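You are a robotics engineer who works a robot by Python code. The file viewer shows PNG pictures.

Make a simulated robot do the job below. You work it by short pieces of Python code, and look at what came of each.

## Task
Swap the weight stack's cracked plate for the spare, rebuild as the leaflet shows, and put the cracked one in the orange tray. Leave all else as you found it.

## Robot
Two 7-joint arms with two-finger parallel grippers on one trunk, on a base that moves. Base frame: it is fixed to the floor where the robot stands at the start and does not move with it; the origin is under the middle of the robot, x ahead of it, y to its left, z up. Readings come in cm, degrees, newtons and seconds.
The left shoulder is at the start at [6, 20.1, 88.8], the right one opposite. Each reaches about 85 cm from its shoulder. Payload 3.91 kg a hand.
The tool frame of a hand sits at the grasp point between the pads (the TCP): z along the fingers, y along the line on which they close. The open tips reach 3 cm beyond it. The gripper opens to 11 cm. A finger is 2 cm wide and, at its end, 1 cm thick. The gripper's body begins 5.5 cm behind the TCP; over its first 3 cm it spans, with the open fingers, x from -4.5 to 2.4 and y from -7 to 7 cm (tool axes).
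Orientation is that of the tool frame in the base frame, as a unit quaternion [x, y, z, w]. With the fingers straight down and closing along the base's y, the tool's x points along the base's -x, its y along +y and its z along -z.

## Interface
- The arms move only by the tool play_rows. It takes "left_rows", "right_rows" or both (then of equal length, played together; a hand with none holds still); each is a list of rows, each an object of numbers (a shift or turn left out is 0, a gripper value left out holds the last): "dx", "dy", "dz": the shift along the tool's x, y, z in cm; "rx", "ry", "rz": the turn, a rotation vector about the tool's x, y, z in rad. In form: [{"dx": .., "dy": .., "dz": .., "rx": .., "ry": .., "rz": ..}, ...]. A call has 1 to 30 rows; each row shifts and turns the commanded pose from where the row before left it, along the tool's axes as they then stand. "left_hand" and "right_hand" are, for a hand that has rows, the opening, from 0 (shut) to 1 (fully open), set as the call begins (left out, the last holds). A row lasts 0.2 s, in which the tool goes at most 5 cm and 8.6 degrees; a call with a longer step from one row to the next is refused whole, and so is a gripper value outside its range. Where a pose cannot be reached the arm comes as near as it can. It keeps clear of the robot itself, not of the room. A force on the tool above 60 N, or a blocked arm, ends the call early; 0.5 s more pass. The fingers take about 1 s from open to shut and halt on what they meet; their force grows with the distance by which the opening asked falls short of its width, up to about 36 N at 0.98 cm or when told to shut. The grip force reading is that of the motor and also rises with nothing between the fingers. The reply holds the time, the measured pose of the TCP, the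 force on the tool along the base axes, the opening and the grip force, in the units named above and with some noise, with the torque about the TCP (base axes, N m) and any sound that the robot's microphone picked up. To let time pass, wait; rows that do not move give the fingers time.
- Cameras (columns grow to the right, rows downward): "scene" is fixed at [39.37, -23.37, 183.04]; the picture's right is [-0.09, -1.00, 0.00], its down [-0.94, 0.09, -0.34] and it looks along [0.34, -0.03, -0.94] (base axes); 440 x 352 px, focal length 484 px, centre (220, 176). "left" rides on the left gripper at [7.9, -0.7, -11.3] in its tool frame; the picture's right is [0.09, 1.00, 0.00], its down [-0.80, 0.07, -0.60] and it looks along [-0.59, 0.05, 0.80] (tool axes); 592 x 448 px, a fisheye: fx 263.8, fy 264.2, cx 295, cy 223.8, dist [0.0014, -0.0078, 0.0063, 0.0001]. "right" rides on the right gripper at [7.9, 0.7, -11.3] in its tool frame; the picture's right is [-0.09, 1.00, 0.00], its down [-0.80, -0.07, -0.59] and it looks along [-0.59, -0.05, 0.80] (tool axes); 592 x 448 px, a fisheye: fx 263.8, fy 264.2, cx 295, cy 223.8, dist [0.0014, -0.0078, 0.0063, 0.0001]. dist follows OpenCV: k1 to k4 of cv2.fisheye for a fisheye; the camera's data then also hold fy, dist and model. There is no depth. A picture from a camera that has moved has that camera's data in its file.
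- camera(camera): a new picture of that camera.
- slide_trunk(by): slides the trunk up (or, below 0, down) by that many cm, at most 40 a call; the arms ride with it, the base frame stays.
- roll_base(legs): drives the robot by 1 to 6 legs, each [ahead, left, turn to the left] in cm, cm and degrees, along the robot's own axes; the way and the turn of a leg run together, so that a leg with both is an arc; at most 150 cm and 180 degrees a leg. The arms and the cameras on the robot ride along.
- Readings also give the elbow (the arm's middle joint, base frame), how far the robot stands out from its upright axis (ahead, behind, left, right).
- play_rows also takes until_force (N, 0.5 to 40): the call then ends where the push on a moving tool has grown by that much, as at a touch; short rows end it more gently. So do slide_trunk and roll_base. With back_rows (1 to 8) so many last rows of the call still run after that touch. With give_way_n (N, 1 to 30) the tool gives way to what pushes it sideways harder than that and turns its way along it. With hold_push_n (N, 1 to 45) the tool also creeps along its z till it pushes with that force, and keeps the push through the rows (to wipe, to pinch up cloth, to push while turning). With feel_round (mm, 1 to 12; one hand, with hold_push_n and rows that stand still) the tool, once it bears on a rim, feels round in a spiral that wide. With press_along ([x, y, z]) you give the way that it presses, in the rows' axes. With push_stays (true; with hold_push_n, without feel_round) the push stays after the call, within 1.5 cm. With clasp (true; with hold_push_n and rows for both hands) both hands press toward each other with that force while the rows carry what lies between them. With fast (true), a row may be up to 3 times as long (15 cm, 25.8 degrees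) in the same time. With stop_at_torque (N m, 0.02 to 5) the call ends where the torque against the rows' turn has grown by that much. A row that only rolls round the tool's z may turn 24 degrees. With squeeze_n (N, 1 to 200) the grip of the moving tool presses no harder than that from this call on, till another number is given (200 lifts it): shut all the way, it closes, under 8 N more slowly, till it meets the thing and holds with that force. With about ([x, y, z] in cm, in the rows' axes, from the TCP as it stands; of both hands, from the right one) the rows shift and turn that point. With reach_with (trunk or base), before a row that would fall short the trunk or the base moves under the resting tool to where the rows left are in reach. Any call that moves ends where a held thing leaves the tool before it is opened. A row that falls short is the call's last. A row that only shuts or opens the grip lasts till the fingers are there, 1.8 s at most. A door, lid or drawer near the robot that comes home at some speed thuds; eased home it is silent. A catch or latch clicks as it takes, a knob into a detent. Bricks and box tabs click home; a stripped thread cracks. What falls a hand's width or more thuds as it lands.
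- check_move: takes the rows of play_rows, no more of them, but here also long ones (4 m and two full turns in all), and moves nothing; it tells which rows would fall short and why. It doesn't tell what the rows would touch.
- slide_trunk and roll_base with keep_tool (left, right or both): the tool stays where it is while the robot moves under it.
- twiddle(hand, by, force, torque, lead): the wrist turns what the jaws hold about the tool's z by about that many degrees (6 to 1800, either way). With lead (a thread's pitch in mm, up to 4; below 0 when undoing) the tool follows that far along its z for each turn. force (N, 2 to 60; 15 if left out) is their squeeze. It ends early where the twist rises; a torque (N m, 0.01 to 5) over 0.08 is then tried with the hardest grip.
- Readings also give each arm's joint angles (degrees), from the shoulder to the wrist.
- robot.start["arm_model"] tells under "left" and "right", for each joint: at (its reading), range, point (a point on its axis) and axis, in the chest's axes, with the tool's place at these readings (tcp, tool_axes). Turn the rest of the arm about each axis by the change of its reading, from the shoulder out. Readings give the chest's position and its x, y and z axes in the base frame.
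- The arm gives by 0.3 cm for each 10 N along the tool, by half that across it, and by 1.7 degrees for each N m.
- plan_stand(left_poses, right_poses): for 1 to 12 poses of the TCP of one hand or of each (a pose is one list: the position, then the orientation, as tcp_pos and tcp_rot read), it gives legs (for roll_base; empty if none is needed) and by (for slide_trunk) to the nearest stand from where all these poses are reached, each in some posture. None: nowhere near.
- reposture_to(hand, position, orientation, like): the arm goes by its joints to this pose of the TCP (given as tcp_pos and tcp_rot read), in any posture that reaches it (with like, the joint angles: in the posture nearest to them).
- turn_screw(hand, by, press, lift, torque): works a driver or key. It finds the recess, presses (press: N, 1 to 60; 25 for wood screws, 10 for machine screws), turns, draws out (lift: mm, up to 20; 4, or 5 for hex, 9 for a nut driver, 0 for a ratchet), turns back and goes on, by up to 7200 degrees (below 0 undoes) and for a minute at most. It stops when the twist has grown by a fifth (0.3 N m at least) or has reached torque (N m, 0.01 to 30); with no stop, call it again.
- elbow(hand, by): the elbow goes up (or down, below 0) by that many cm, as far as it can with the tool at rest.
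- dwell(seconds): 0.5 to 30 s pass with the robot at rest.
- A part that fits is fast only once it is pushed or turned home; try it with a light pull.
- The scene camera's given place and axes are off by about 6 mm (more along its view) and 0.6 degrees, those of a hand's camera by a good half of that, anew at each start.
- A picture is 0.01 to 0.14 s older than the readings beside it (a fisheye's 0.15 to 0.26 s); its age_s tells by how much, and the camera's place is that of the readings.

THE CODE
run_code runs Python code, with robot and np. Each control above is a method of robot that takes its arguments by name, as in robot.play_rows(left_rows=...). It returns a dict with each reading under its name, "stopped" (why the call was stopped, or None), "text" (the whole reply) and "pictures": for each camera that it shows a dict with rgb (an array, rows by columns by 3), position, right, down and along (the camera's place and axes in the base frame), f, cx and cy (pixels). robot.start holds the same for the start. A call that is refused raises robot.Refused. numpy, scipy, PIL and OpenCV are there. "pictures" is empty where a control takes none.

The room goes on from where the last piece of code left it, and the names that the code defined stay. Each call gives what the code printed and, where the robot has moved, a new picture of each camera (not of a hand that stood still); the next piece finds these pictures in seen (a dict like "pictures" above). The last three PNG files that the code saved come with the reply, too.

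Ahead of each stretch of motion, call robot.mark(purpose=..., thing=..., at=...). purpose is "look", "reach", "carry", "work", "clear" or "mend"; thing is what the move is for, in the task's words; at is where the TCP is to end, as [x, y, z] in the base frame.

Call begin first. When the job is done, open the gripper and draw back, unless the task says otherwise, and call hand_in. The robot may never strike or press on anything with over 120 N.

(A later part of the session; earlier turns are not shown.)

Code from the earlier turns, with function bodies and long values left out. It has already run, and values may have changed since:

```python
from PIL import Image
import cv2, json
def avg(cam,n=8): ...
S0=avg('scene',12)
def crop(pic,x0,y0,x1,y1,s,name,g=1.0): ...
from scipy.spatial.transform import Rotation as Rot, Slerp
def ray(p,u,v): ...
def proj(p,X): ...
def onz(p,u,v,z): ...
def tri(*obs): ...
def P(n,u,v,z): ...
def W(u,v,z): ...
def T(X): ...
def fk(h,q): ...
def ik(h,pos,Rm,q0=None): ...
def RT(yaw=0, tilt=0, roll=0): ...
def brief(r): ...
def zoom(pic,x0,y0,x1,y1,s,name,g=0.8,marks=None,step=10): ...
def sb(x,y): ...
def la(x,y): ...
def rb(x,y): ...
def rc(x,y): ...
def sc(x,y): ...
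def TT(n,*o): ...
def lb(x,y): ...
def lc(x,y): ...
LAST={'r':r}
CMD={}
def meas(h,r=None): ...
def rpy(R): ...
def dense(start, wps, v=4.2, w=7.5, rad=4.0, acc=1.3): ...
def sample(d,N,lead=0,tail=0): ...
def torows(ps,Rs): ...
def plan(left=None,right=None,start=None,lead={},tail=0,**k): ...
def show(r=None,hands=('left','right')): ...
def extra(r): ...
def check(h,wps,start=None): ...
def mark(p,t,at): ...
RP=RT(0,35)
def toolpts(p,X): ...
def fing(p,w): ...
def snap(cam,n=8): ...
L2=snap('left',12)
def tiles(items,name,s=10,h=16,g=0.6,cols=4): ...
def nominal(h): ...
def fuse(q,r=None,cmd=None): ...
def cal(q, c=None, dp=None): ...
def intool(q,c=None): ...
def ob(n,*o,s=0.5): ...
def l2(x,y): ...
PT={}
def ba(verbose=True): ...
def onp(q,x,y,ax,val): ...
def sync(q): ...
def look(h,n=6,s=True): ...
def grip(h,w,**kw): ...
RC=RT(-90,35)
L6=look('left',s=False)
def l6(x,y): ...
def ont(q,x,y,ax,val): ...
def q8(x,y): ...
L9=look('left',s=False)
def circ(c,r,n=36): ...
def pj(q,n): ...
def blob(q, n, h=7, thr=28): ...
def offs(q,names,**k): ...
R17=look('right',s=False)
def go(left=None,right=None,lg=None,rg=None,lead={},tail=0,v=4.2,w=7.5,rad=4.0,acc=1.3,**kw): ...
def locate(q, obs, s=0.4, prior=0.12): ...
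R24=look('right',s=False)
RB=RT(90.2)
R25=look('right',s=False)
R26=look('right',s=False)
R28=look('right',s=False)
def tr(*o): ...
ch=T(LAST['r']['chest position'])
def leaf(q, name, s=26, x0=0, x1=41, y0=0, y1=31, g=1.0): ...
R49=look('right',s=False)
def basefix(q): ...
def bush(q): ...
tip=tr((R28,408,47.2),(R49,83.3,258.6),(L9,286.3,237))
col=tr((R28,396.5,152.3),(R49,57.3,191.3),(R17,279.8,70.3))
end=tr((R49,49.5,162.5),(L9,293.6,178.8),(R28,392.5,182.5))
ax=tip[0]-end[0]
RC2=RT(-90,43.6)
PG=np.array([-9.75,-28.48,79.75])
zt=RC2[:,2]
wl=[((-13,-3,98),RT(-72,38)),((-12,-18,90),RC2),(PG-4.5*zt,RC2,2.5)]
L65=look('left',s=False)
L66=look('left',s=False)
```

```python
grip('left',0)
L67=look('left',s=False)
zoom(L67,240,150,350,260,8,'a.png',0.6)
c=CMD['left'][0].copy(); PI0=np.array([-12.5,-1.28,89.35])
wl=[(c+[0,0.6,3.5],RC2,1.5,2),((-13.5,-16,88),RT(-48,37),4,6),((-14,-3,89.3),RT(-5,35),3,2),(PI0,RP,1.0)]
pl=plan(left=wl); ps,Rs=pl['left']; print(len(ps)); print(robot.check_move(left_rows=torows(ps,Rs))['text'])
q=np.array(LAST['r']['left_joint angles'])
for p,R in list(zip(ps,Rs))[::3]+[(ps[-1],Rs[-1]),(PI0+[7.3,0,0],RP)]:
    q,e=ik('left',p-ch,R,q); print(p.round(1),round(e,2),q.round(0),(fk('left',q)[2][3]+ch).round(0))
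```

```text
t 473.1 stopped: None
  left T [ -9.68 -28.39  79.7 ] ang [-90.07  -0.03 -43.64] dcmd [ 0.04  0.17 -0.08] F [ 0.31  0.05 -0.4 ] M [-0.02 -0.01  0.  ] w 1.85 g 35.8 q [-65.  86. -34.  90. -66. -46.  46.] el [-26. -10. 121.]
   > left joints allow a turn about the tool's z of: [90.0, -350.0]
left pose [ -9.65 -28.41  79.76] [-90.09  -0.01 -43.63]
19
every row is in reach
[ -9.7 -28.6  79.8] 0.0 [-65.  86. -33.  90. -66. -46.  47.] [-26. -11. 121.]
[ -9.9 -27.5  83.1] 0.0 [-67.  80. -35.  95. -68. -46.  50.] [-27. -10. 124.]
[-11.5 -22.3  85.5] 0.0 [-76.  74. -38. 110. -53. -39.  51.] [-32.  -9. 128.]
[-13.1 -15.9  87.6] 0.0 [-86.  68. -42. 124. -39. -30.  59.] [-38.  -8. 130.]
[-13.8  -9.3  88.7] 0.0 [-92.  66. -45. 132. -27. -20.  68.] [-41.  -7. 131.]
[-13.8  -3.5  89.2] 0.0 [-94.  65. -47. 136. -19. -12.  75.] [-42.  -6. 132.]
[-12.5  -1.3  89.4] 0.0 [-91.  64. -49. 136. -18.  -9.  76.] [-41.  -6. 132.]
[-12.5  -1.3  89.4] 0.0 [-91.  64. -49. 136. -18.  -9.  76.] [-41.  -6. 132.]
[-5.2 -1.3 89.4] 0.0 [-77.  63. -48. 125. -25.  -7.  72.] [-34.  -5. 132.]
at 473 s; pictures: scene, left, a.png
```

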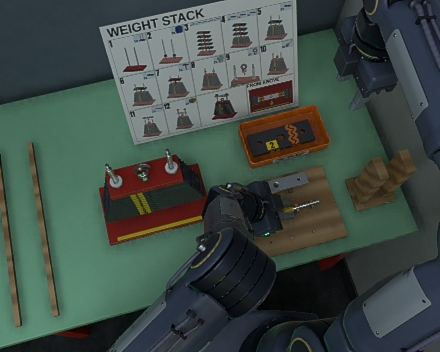

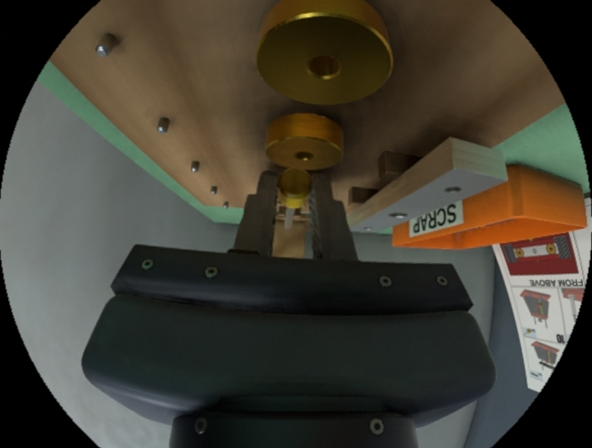

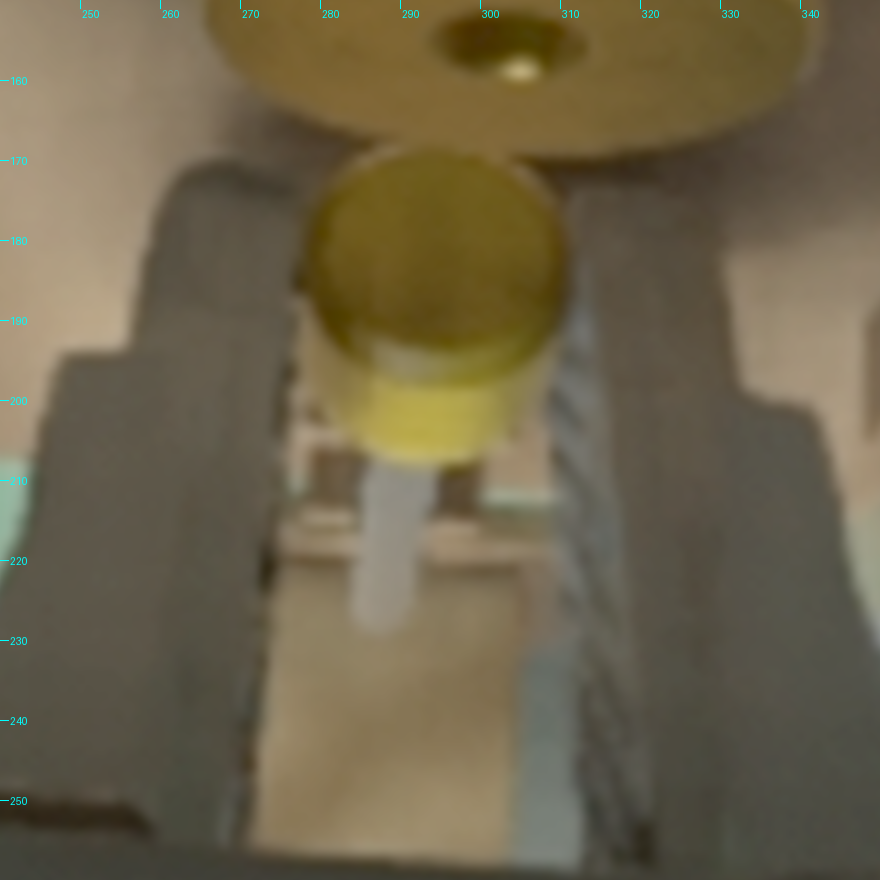

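```python
PI0=np.array([-11.9,-1.28,89.35])
wl=[(c+[0,0.6,3.5],RC2,1.5,2),((-13.5,-16,88),RT(-48,37),4,6),((-14,-2.5,89.3),RT(-2,35),3,1.6),(PI0,RP,0.8)]
mark('carry','selector pin',(-5.2,-1.28,89.35))
go(left=wl)
L68=look('left',12,s=False); R68=look('right',s=False); S68=snap('scene',8)
zoom(L68,255,190,325,260,14,'a.png',0.5,proj(cal(L68),[(-2.47,-1.29,87.17+1.4*k) for k in (-1,0,1)])); zoom(S68,130,185,180,245,14,'b.png',0.5)
```

```text
rows 19
t 478.0 stopped: None
  left T [-11.92  -1.09  89.45] ang [-0.46 34.91 -0.25] dcmd [-0.02  0.19  0.1 ] F [ 0.46 -0.89 -0.9 ] M [-0.02  0.03 -0.03] w 1.85 g 35.3 q [-86.  61. -44. 135.  12. -10.  43.] el [-38.  -4. 134.]
   > left joints allow a turn about the tool's z of: [110.0, -200.0]
left pose [-11.87  -1.11  89.4 ] [-0.41 34.91 -0.17]
right pose [ -1.95 -37.98 117.05] [90.44 -0.32  0.52]
at 478 s; pictures: scene, left, a.png, b.png
```

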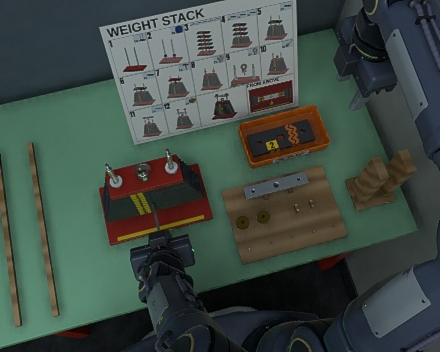

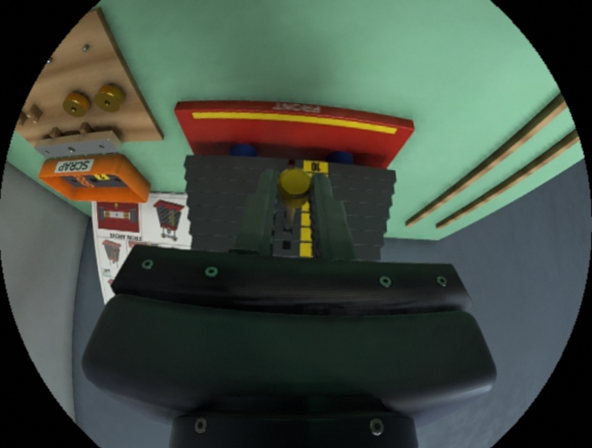

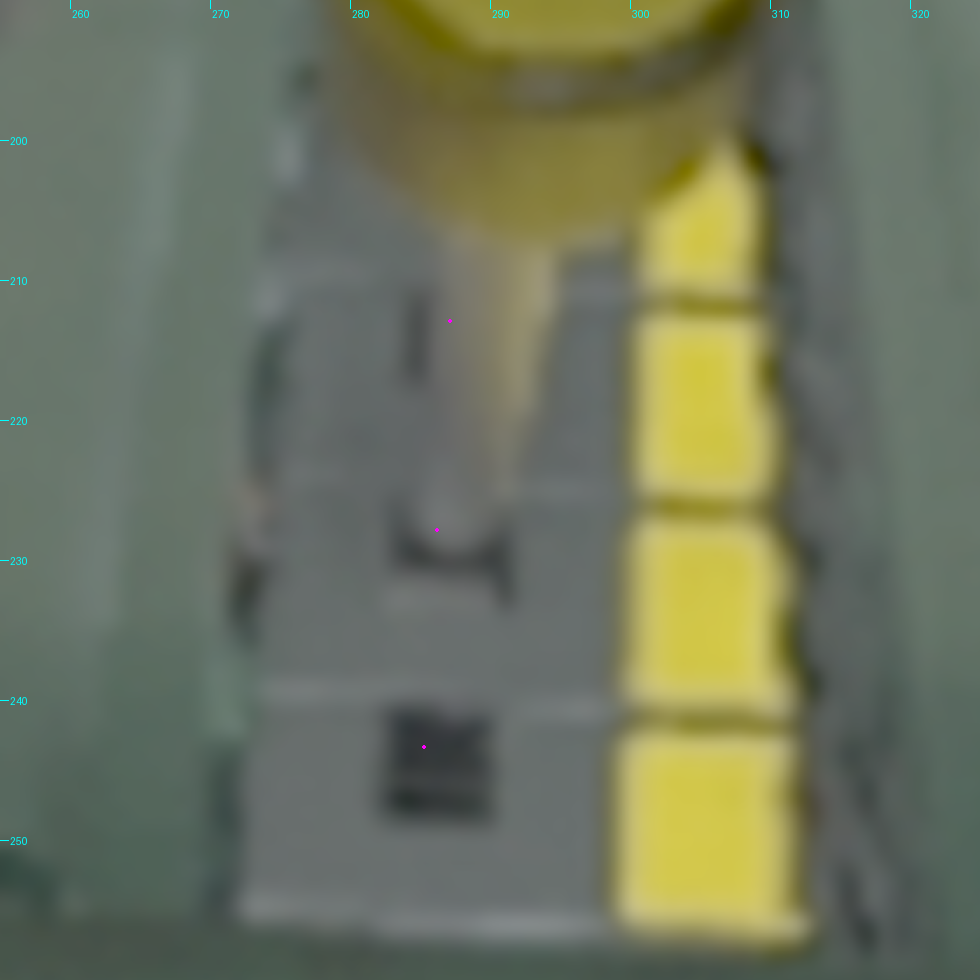

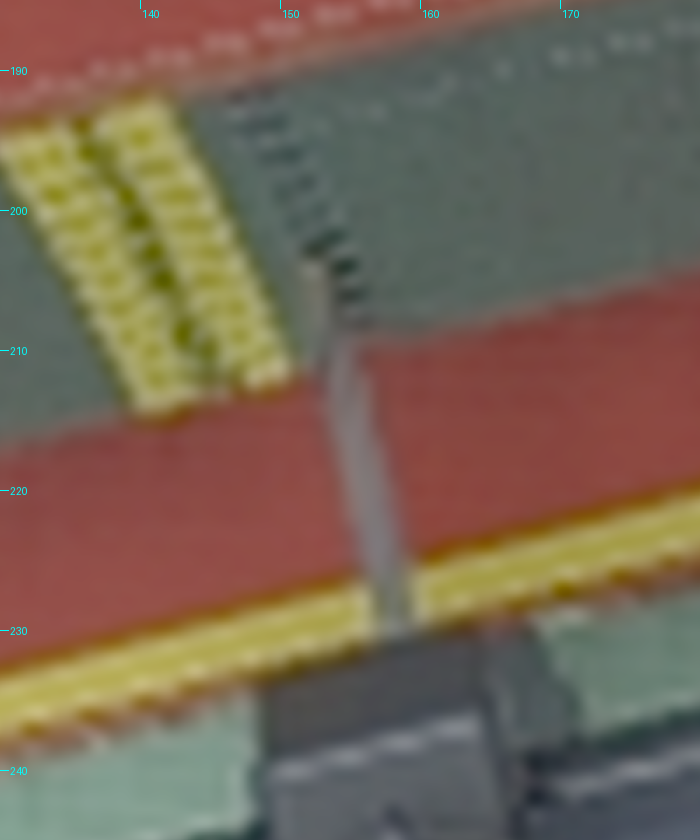

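```python
slot=onp(L68,287.2,229.0,0,-2.47); p,R=cal(L68)['tp']; tp_=onp(L68,287.3,226.4,0,p[0]+8.58); en_=onp(L68,294.7,180.7,0,p[0]+0.23)
print(slot,tp_,en_,p)
d=slot-tp_; d[0]=0; d=np.clip(d,-0.15,0.15); print(d)
c=CMD['left'][0]+d
mark('work','selector pin',(-5.2,c[1],c[2]))
r=go(left=[(c+[0.3,0,0],RP,0.25,0.1),(c+[4.2,0,0],RP,0.3),(np.r_[-5.6,c[1:]],RP,0.5)],acc=0.25,until_force=7)
L69=look('left',s=False); S69=snap('scene',8)
zoom(L69,230,140,360,270,7,'a.png',0.5); zoom(S69,130,185,180,245,14,'b.png',0.5)
```

```text
[-2.47 -1.2  87.27] [-3.29 -1.22 87.29] [-11.64  -1.14  87.27] [-11.87  -1.11  89.4 ]
[ 0.    0.02 -0.02]
rows 21
t 482.5 stopped: None
  left T [-5.72 -1.21 89.32] ang [-0.46 34.91 -0.25] dcmd [-0.12  0.05 -0.01] F [0.   0.61 0.2 ] M [-0.02  0.01  0.02] w 1.85 g 36.2 q [-75.  60. -45. 126.   7.  -8.  38.] el [-32.  -4. 134.]
   > left joints allow a turn about the tool's z of: [220.0, -220.0]
left pose [-5.65 -1.21 89.33] [-0.39 34.89 -0.15]
at 483 s; pictures: scene, left, a.png, b.png
```

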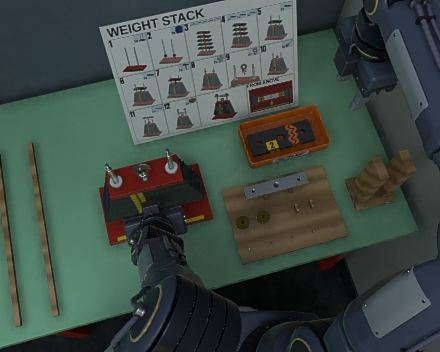

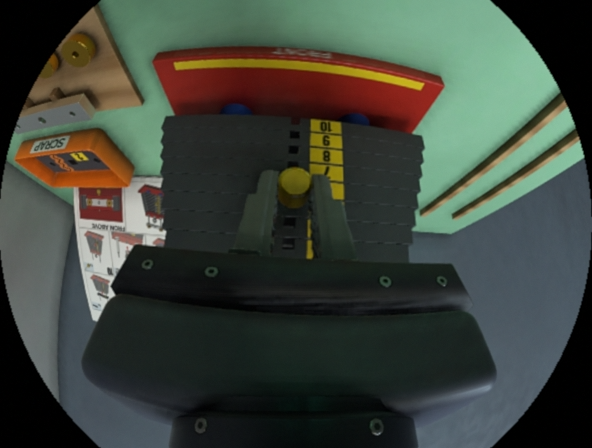

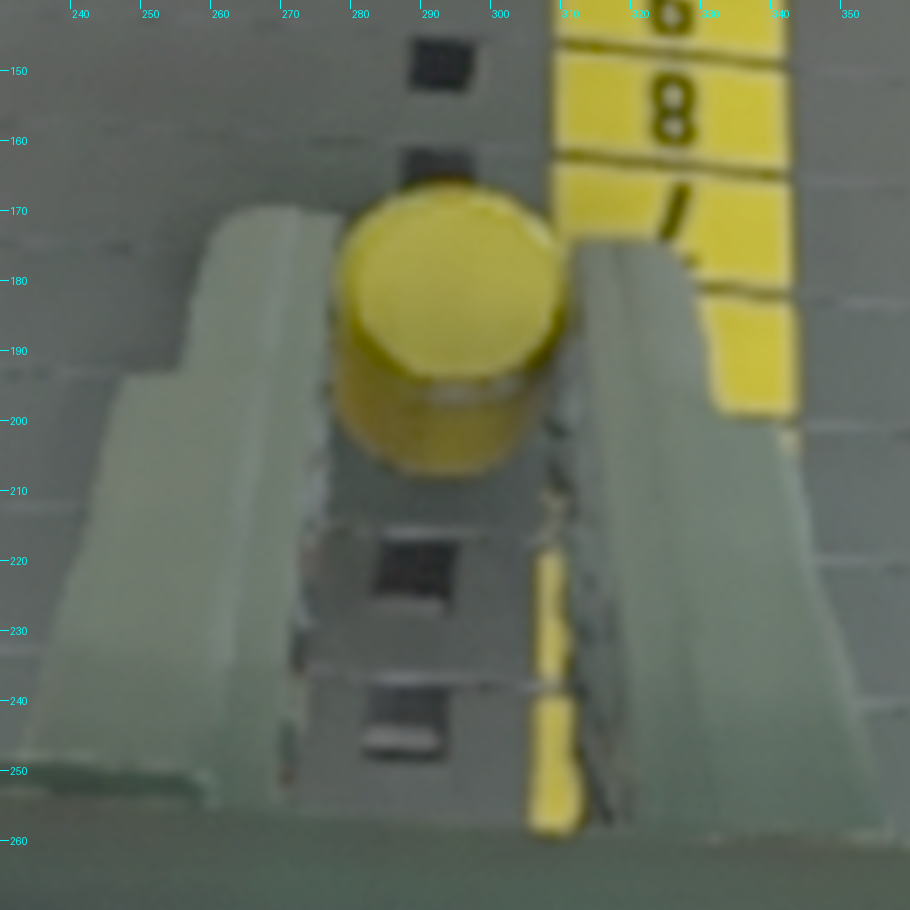

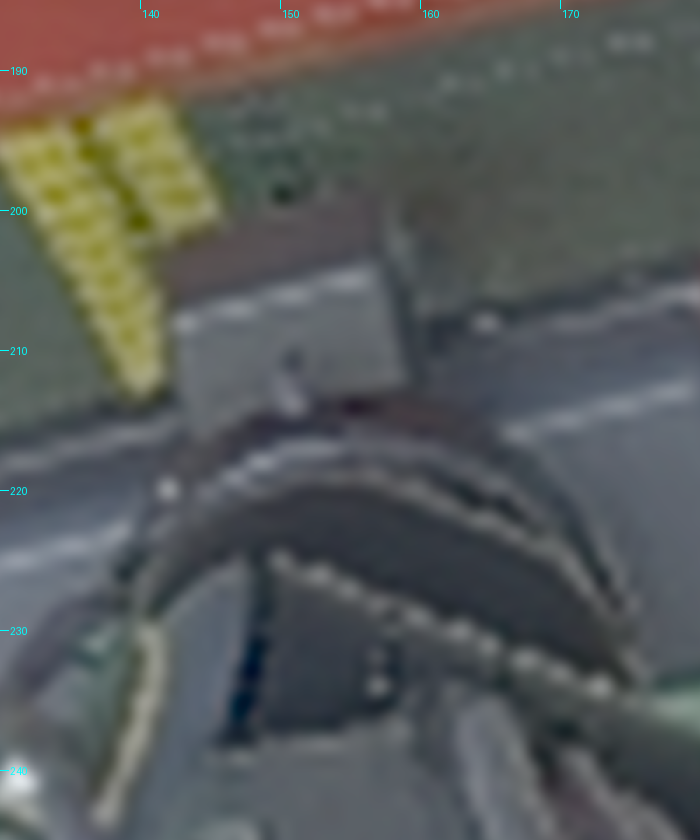

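```python
c=CMD['left'][0].copy()
r=go(left=[(c+[0.53,0,0],RP,0.15)],acc=0.15,until_force=6,tail=1)
L70=look('left',s=False)
```

```text
rows 6
t 483.9 stopped: None
  left T [-5.21 -1.12 89.35] ang [-0.42 34.92 -0.14] dcmd [-0.14  0.14  0.02] F [ 0.05  0.3  -0.6 ] M [ 0.01 -0.02  0.01] w 1.85 g 35.2 q [-74.  60. -45. 126.   6.  -7.  38.] el [-32.  -4. 133.]
   > left joints allow a turn about the tool's z of: [220.0, -220.0]
left pose [-5.12 -1.21 89.36] [-0.35 34.84 -0.09]
at 484 s; pictures: scene, left
```

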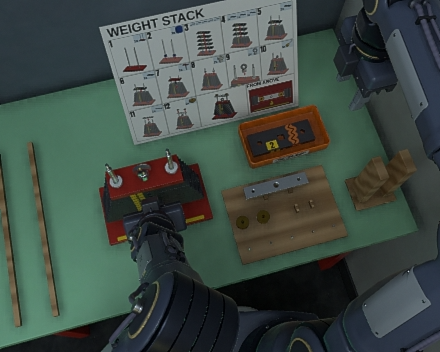

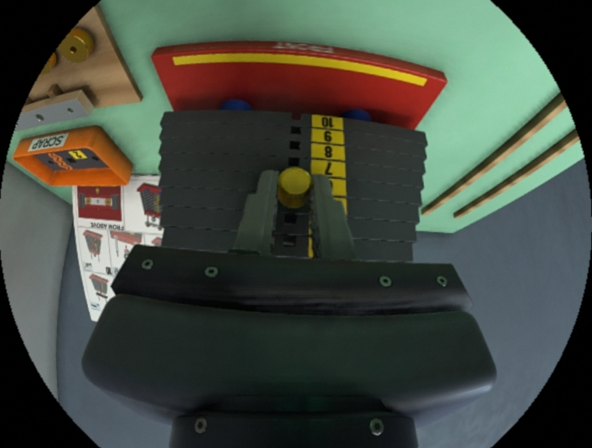

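```python
mark('clear','selector pin',(-3,25,111))
grip('left',4.2)
go(left=[((-9.5,-1.5,95.5),RP,2.5)])
L71=look('left',s=False); S71=snap('scene',10)
a=zoom(L2,235,90,355,240,5,None,0.6); b=zoom(L71,235,90,355,240,5,None,0.6); im=Image.new('RGB',(1200,750)); im.paste(a,(0,0)); im.paste(b,(600,0)); im.save('a.png')
a=zoom(S0,125,180,175,230,12,None,0.6); b=zoom(S71,125,180,175,230,12,None,0.6); im=Image.new('RGB',(1200,600)); im.paste(a,(0,0)); im.paste(b,(600,0)); im.save('b.png')
check('left',[((-13,10,104),RT(-45,35)),((-4,25,111),RC)])
```

```text
t 484.9 stopped: None
  left T [-5.19 -1.13 89.33] ang [-0.42 34.92 -0.14] dcmd [-0.12  0.13  0.  ] F [-0.25 -0.87 -0.7 ] M [-0.01 -0.03 -0.02] w 4.16 g 0.0 q [-74.  60. -45. 125.   6.  -7.  38.] el [-32.  -4. 134.]
   > left joints allow a turn about the tool's z of: [220.0, -220.0]
rows 5
t 486.8 stopped: None
  left T [-9.64 -1.4  95.48] ang [-0.28 34.81  0.01] dcmd [-0.14  0.1  -0.02] F [-0.99  0.17 -0.4 ] M [ 0.    0.01 -0.01] w 4.16 g 0.1 q [-90.  50. -54. 131.  -1.   4.  46.] el [-40.   0. 137.]
   > left joints allow a turn about the tool's z of: [290.0, 0.0]
left pose [-9.66 -1.34 95.49] [-0.33 34.82 -0.05]
every row is in reach
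at 487 s; pictures: scene, left, a.png, b.png
```

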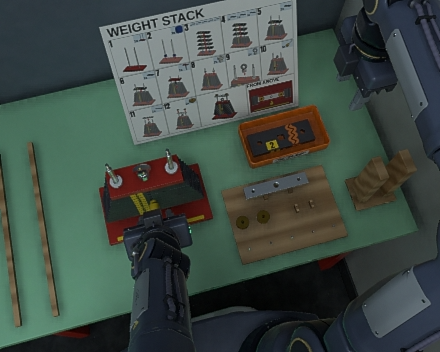

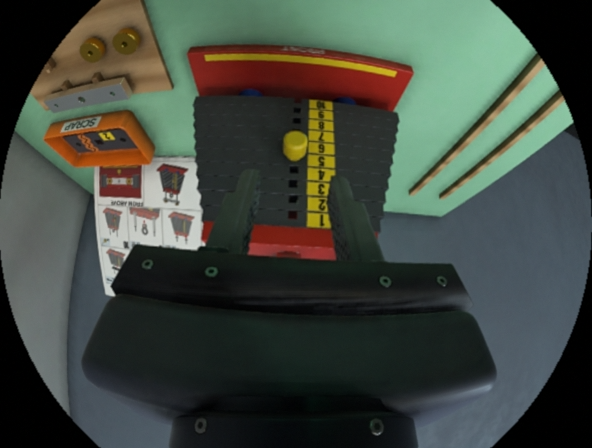

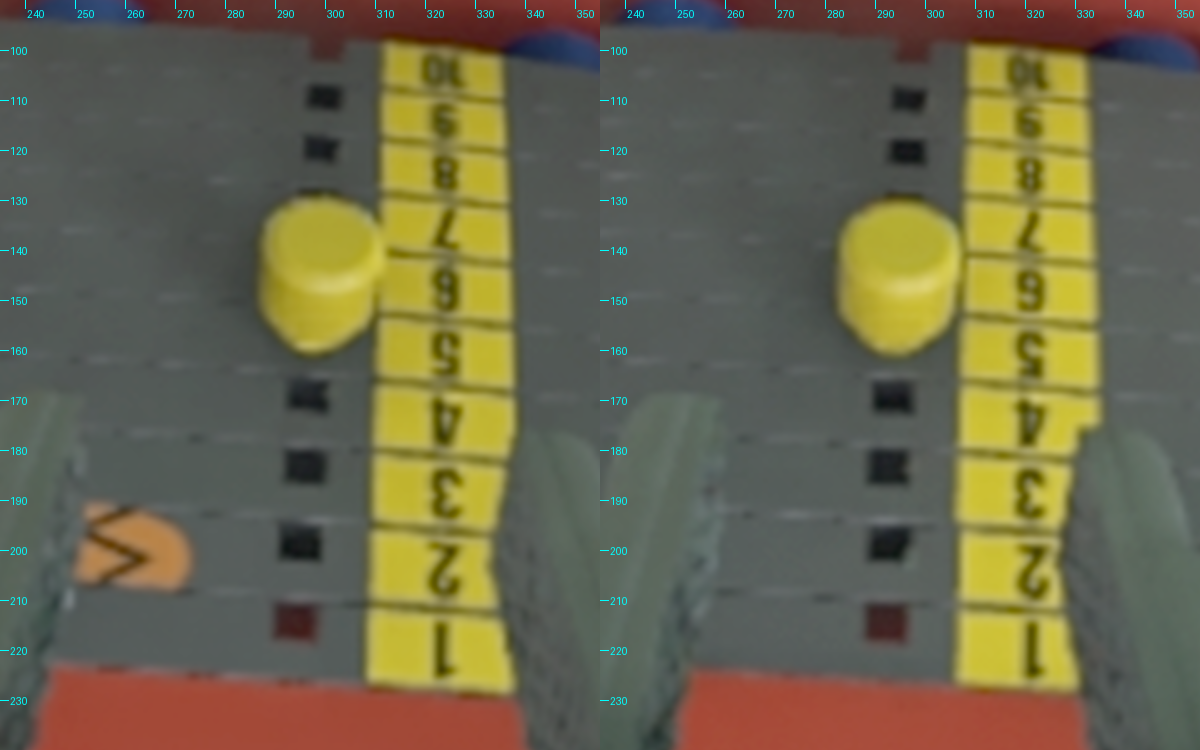

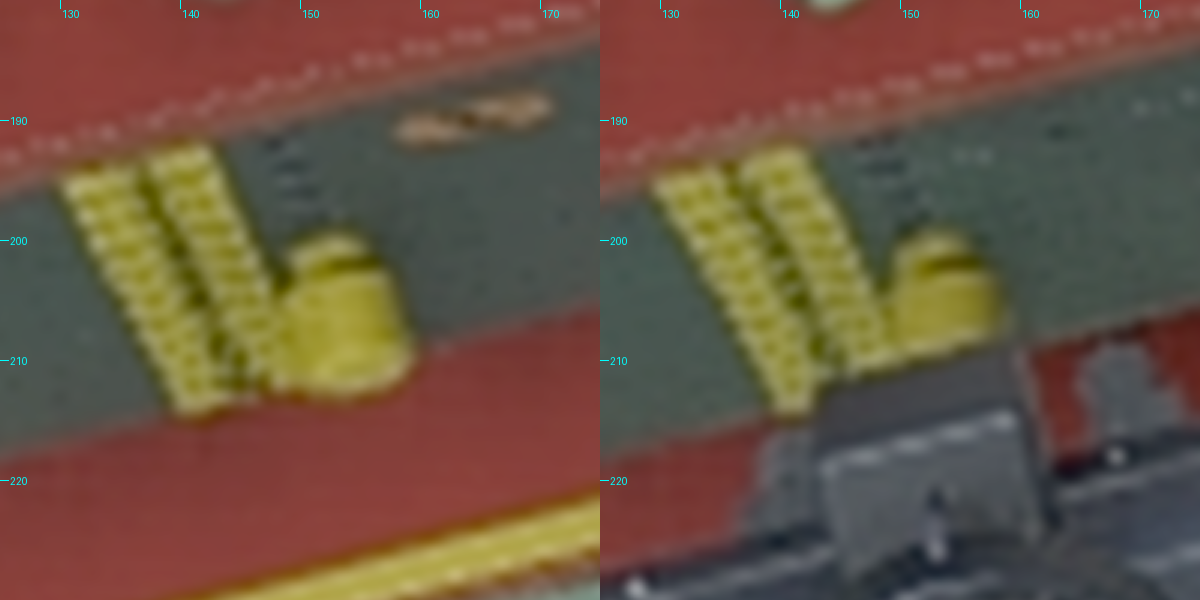

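```python
CMD['right']=(CMD['right'][0],Rot.from_euler('x',0.35,degrees=True).as_matrix()@Rot.from_euler('y',0.25,degrees=True).as_matrix()@RT(90.35))
print(rpy(CMD['right'][1]))
RB=RT(90.15); BG=np.array([-3.62,-29.12,80.7])
mark('reach','top bar',BG)
go(left=[((-13,10,104),RT(-45,35)),((-3,25,111),RC)],right=[((-3.62,-29.12,100),RB),((-3.62,-29.12,86),RB),(BG,RB,1.2)],rad=7,lead={'right':2})
R72=look('right',s=False)
zoom(R72,230,50,370,270,5,'a.png',0.6)
```

```text
[90.35 -0.25  0.35]
rows 18
t 491.5 stopped: None
  left T [ -3.    25.06 110.98] ang [-89.93  -0.03 -35.09] dcmd [-0.    0.06 -0.02] F [ 0.33 -0.46  0.  ] M [-0.01  0.01  0.  ] w 4.16 g 0.0 q [-111.  -33. -102.   89.  -17.   82.  -81.] el [-34.  43. 129.]
  right T [ -3.47 -29.1   80.7 ] ang [90.13 -0.09 -0.07] dcmd [0.15 0.02 0.  ] F [ 0.81 -0.03 -0.2 ] M [-0.02  0.03  0.  ] w 4.57 g 0.0 q [  7.  45.  -6. 109. -36.  26. -70.] el [-17. -34. 129.]
   > left joints allow a turn about the tool's z of: [120.0, -270.0]
   > right joints allow a turn about the tool's z of: [330.0, -120.0]
right pose [ -3.46 -29.07  80.71] [90.16 -0.09 -0.11]
at 492 s; pictures: scene, right, left, a.png
```

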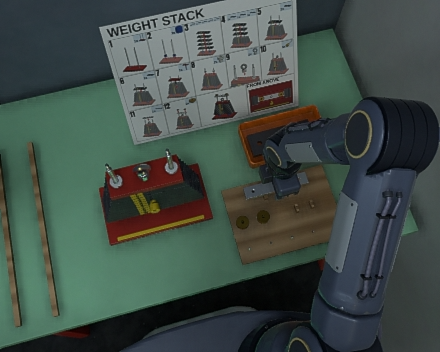

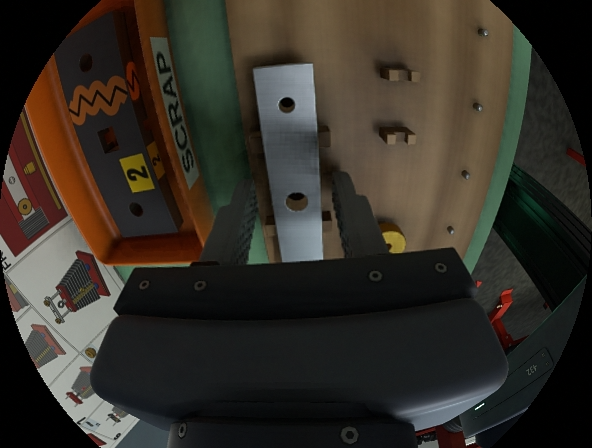

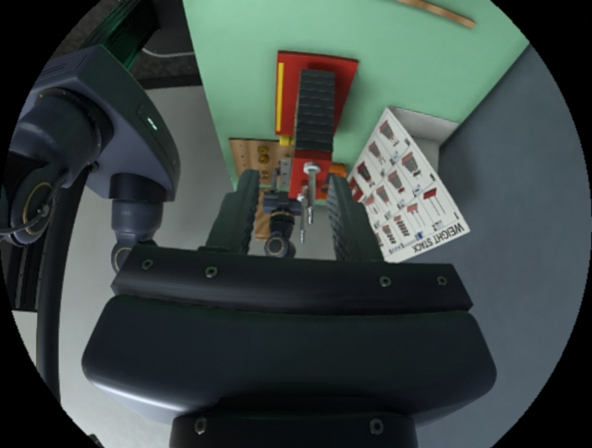

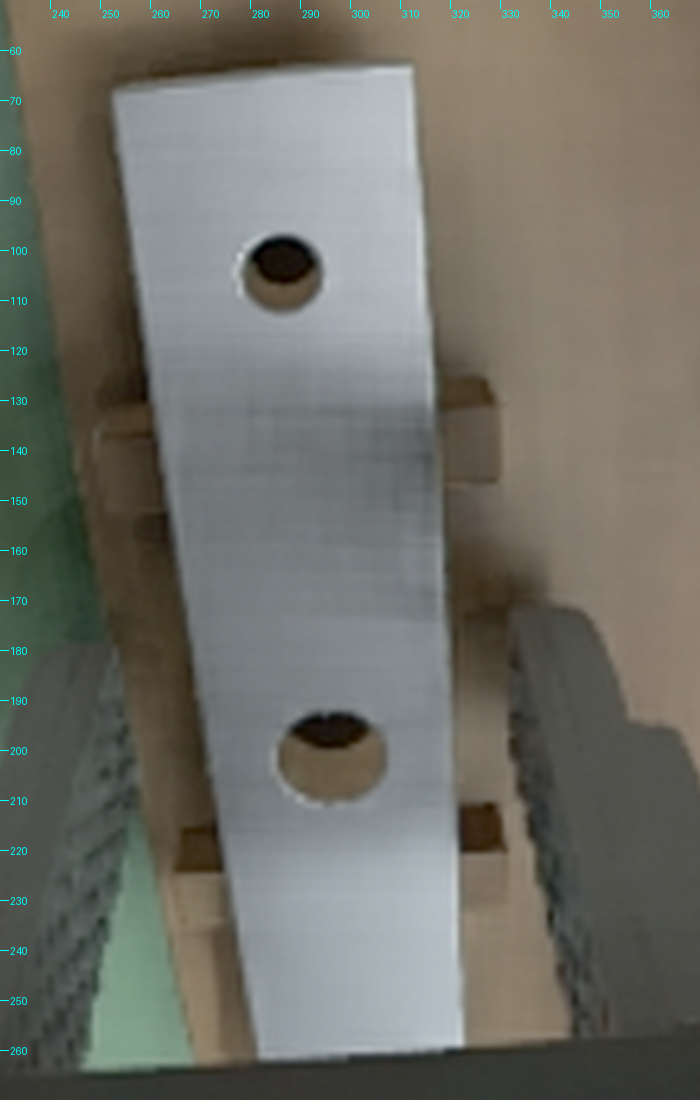

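```python
go(right=[(BG+[-0.15,0,0],RB)],rg=0,tail=5)
R73=look('right',s=False)
zoom(R73,230,50,370,270,4,'c.png',0.6)
mark('carry','top bar',(0.3,-1.3,105.2))
c=CMD['right'][0]; B0=np.array([0.3,-1.28,107.9])
go(right=[(c+[0,0,7],RB,2.5,4),((-3.5,-22,109.5),RB,4,8),(B0+[0,0,2.2],RB,3.5,2.0),(B0,RB,0.8)],acc=1.0)
R74=look('right',s=False); L74=look('left',s=False)
zoom(R74,250,80,320,130,14,'a.png',0.6,proj(cal(R74),[PT['studR']])); zoom(L74,280,195,335,255,14,'b.png',0.6)
```

```text
rows 6
t 492.8 stopped: None
  right T [ -3.54 -29.05  80.72] ang [90.13 -0.25 -0.06] dcmd [0.23 0.07 0.02] F [-0.27  1.97 -0.2 ] M [-0.04  0.01  0.01] w 2.78 g 36.1 q [  7.  45.  -7. 109. -36.  26. -70.] el [-17. -34. 129.]
   > right joints allow a turn about the tool's z of: [330.0, -130.0]
right pose [ -3.55 -29.06  80.7 ] [90.15 -0.25 -0.15]
rows 20
t 497.3 stopped: None
  right T [  0.43  -1.26 107.85] ang [90.13 -0.26 -0.22] dcmd [ 0.13  0.02 -0.05] F [-1.38 -0.37 -1.6 ] M [0.   0.01 0.01] w 2.78 g 36.0 q [-27.  40.  12.  78. -24.  77. -45.] el [-21. -22. 136.]
   > right joints allow a turn about the tool's z of: [270.0, -140.0]
right pose [  0.45  -1.22 107.86] [90.11 -0.25 -0.23]
left pose [ -3.06  25.07 110.88] [-89.95   0.02 -35.12]
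at 497 s; pictures: scene, right, c.png, a.png, b.png
```

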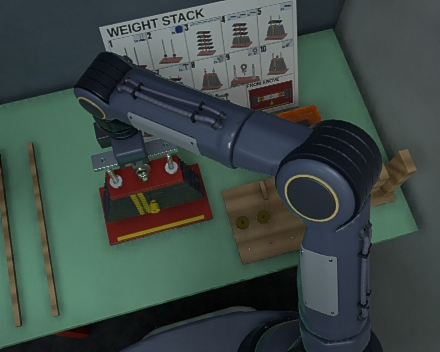

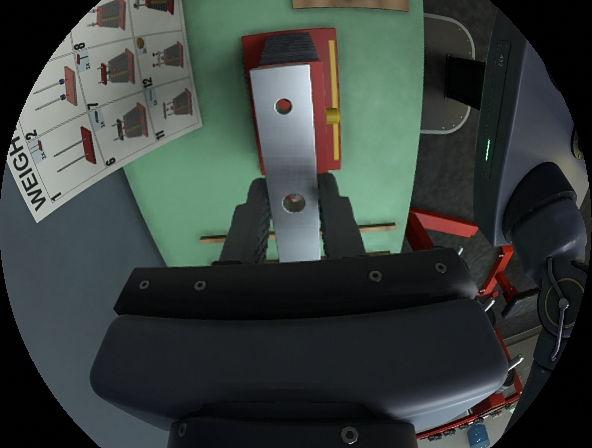

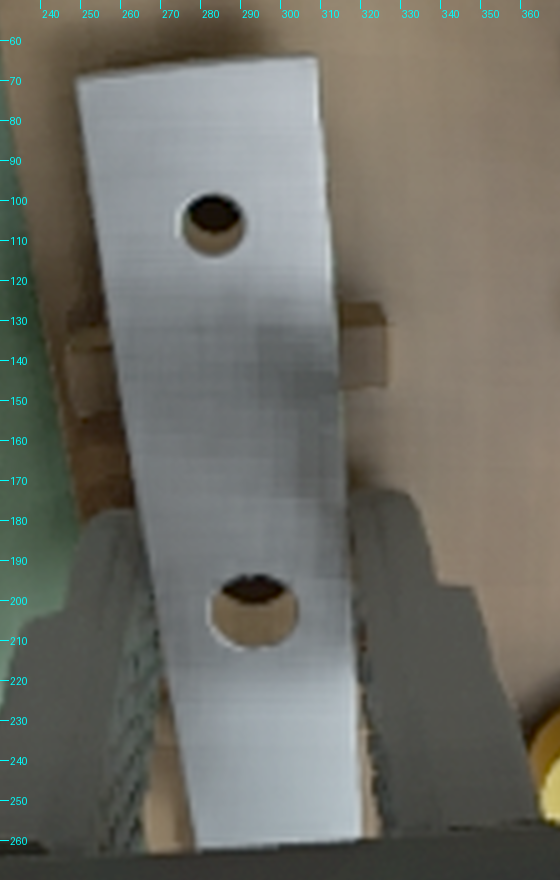

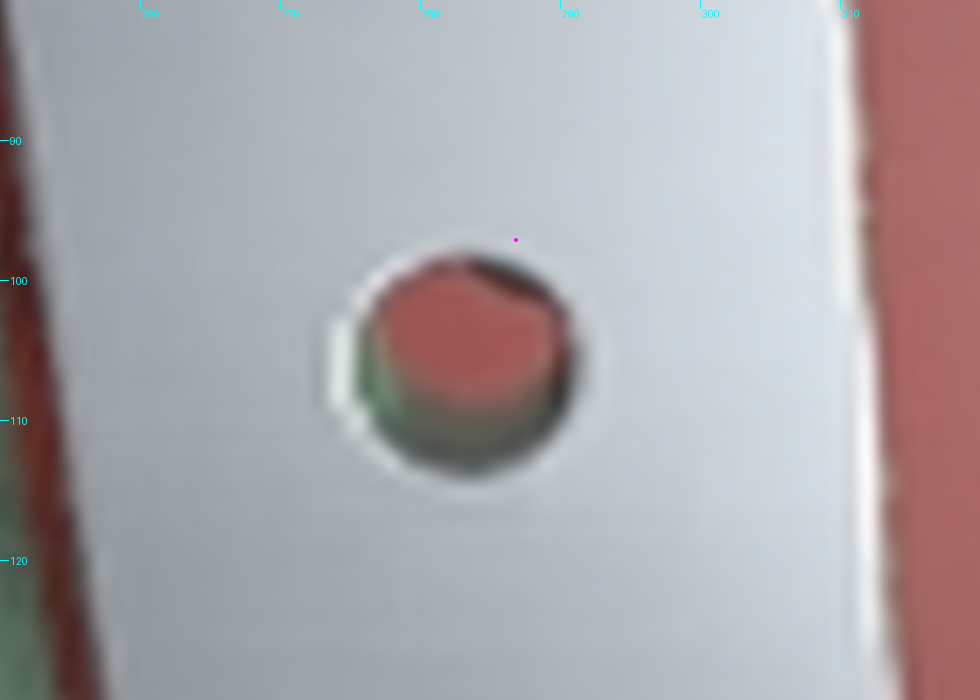

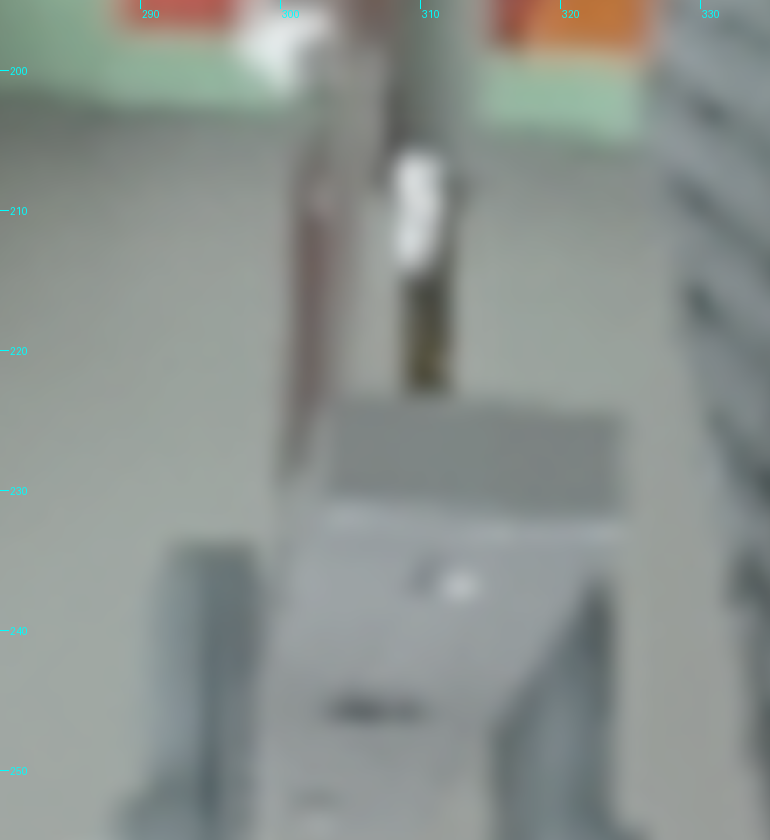

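```python
h_=ont(R74,283.3,106.0,2,1.8); s_=ont(R74,288.0,97.0,2,3.6); print(h_,s_,RB@(s_-h_))
print('at first grip: hole',ont(R25,283.5,105.8,2,1.78),'stud',ont(R25,283.4,109.0,2,0.92))
print('pose-based',cal(R74)['tp'][0]+cal(R74)['tp'][1]@h_,PT['studR'])
tiles([(q,*pj(q,n),[pj(q,n)]) for q in (R24,R26,R74) for n in ('strL','strR','baseFL','baseFR')],'c.png',s=10,h=12)
```

```text
[5.34 0.02 1.8 ] [5.48 0.21 3.6 ] [-0.2  -0.14 -1.8 ]
at first grip: hole [5.35 0.03 1.78] stud [5.37 0.06 0.92]
pose-based [  0.44  -6.57 106.08] [  0.3   -6.72 104.35]
at 497 s; pictures: c.png
```

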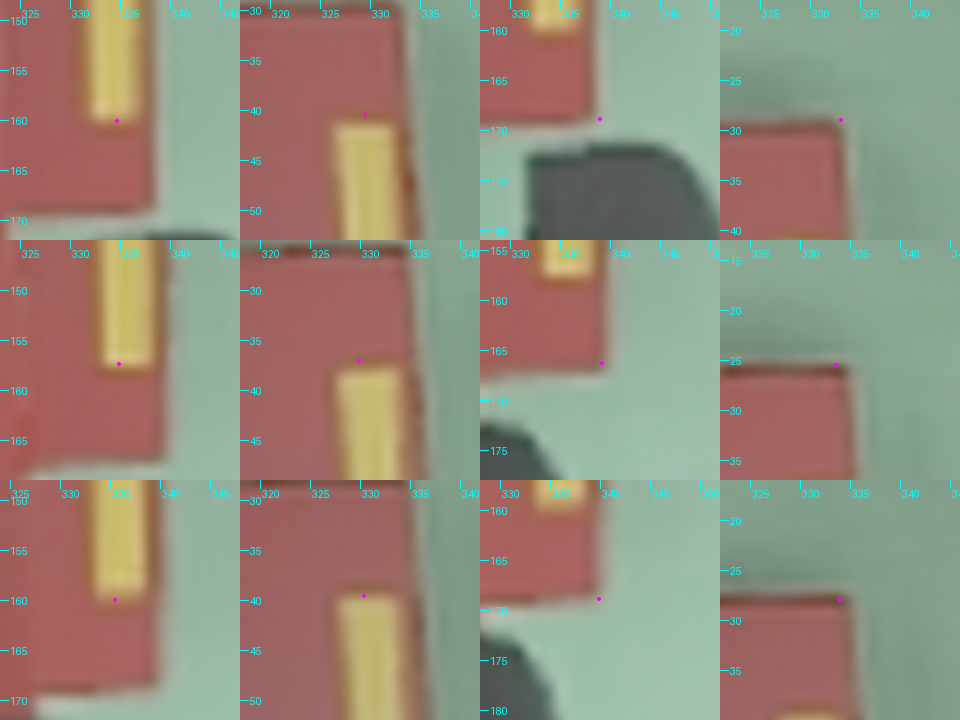

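```python
c=CMD['right'][0]+[-0.19,-0.15,0]
r=go(right=[(c+[0,0,-0.25],RB,0.2,0.1),(c+[0,0,-1.2],RB,0.2),(np.r_[c[:2],104.85],RB,0.3)],acc=0.2,until_force=5)
R75=look('right',s=False); L75=look('left',s=False)
zoom(R75,230,50,370,270,4,'a.png',0.6); zoom(L75,280,195,335,255,14,'b.png',0.6)
```

```text
rows 14
t 500.7 stopped: stopped in row 14 (right hand): the force on the tool changed by as much as was asked; the commanded pose now lies on the row's line, as far along as the tool got
  right T [  0.32  -1.35 105.13] ang [90.13 -0.26 -0.22] dcmd [0.21 0.08 0.  ] F [ 0.89 -0.15 -1.4 ] M [-0.01 -0.01  0.02] w 2.78 g 36.0 q [-26.  41.  11.  81. -25.  72. -44.] el [-20. -23. 135.]
   > right joints allow a turn about the tool's z of: [270.0, -140.0]
   > stopped in row 14 (right hand): the force on the tool changed by as much as was asked; the commanded pose now lies on the row's line, as far along as the tool got
right pose [  0.32  -1.34 105.24] [90.17 -0.25 -0.19]
left pose [ -3.06  25.08 110.87] [-89.97   0.04 -35.19]
at 501 s; pictures: scene, right, a.png, b.png
```

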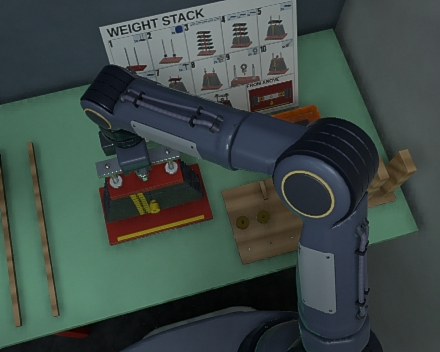

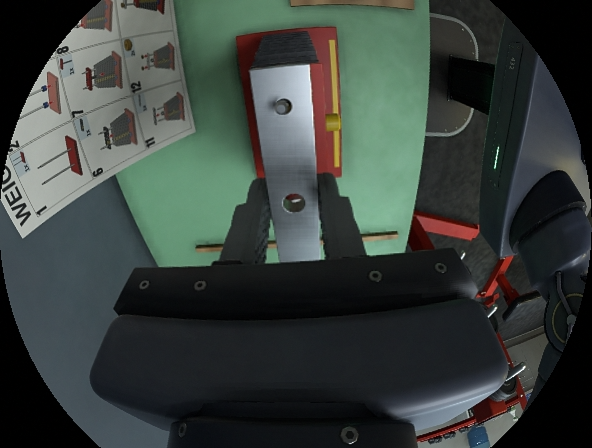

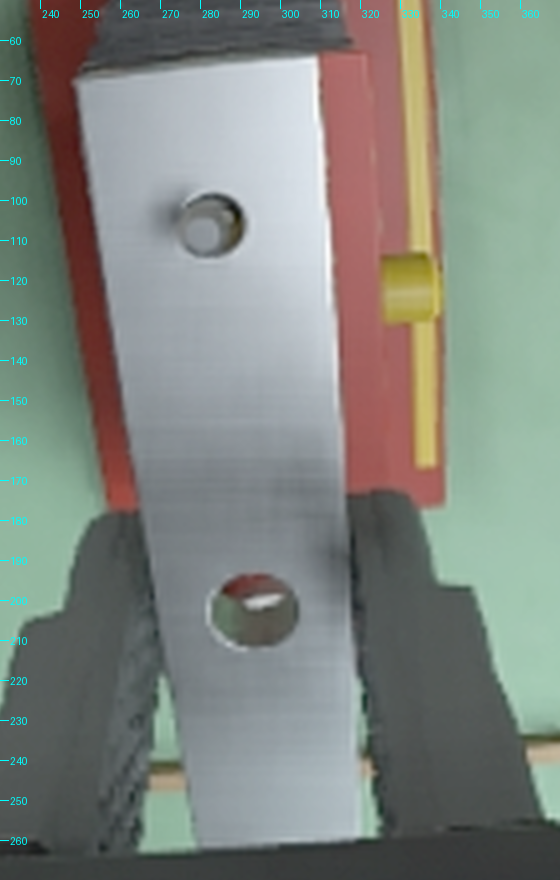

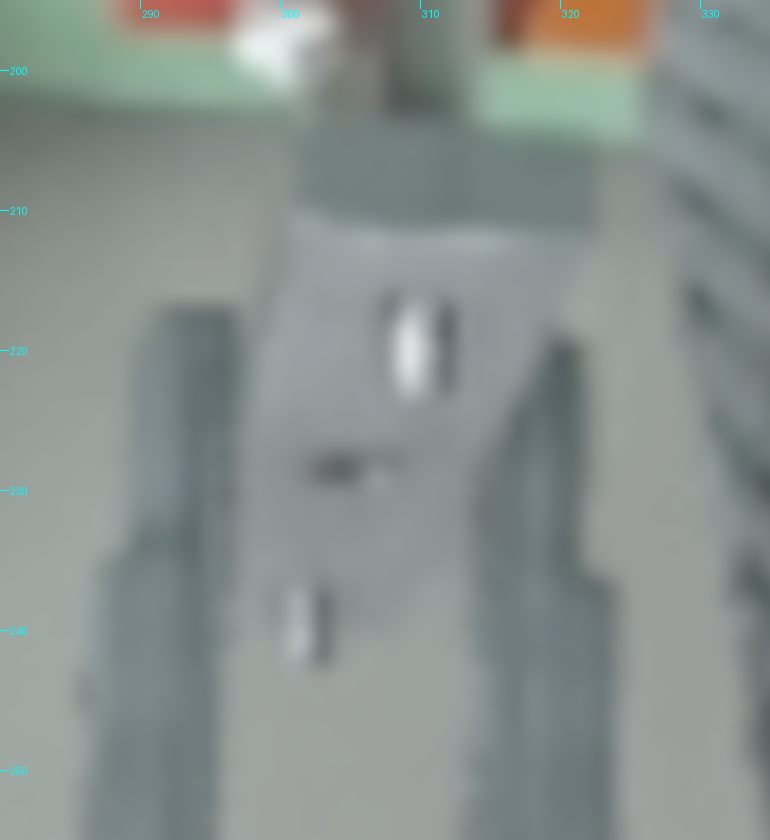

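```python
mark('clear','top bar',(0.3,-1.3,110))
grip('right',4.6)
CMD['right']=(CMD['right'][0]+[0.15,0.04,0],Rot.from_euler('x',-0.12,degrees=True).as_matrix()@Rot.from_euler('y',0.18,degrees=True).as_matrix()@RB)
c=CMD['right'][0]; RN=RT(90)
mark('reach','right thumb nut',(-9.7,-24.24,80.25))
go(right=[(c+[0,0,6],RN,2.5,2.5),((-9,-21,109),RN,4,7),((-9.7,-24.24,90),RN),((-9.7,-24.24,82.5),RN,2.0)],acc=1.0)
R76=look('right',s=False)
def hole(q,c=(293,197),h=12):
    x0,y0=int(c[0])-h,int(c[1])-h; a=q['rgb'][y0:y0+2*h+1,x0:x0+2*h+1,1].astype(float)
    bg=np.median(np.r_[a[0],a[-1],a[:,0],a[:,-1]]); m=(a<0.8*bg); pts=np.argwhere(m)[:,::-1].astype(np.int32); M=cv2.moments(cv2.convexHull(pts)); return np.array([x0+M['m10']/M['m00'],y0+M['m01']/M['m00']])
pt=locate(R76,[(n,blob(R76,n)) for n in ('peg1','peg2','peg3')])
X=np.r_[PT['peg7'][:2],78.15]
zoom(R76,240,130,350,260,7,'a.png',0.6,proj(cal(R76),np.r_[circ(X,1.45),[X]]))
```

```text
t 502.1 stopped: None
  right T [  0.26  -1.54 104.99] ang [90.05 -0.35 -0.3 ] dcmd [ 0.15 -0.11 -0.14] F [-0.52  0.49 -0.6 ] M [-0.03  0.01 -0.01] w 4.55 g 0.1 q [-26.  41.  11.  82. -25.  72. -44.] el [-20. -23. 135.]
   > right joints allow a turn about the tool's z of: [270.0, -140.0]
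rows 19
t 506.9 stopped: None
  right T [ -9.7  -24.38  82.42] ang [90.05  0.34  0.13] dcmd [-0.   -0.14 -0.08] F [ 1.07  0.33 -0.6 ] M [ 0.04  0.   -0.01] w 4.55 g 0.1 q [ -3.  41. -10. 123. -44.  19. -53.] el [-19. -31. 132.]
   > right joints allow a turn about the tool's z of: [330.0, -140.0]
right pose [ -9.69 -24.3   82.39] [90.1   0.29  0.11]
located [ -9.6  -24.36  82.52] [90.07  0.28  0.11] res [-3.8  2.5  0.1 -0.6  0.2 -0. ]
at 507 s; pictures: scene, right, a.png
```

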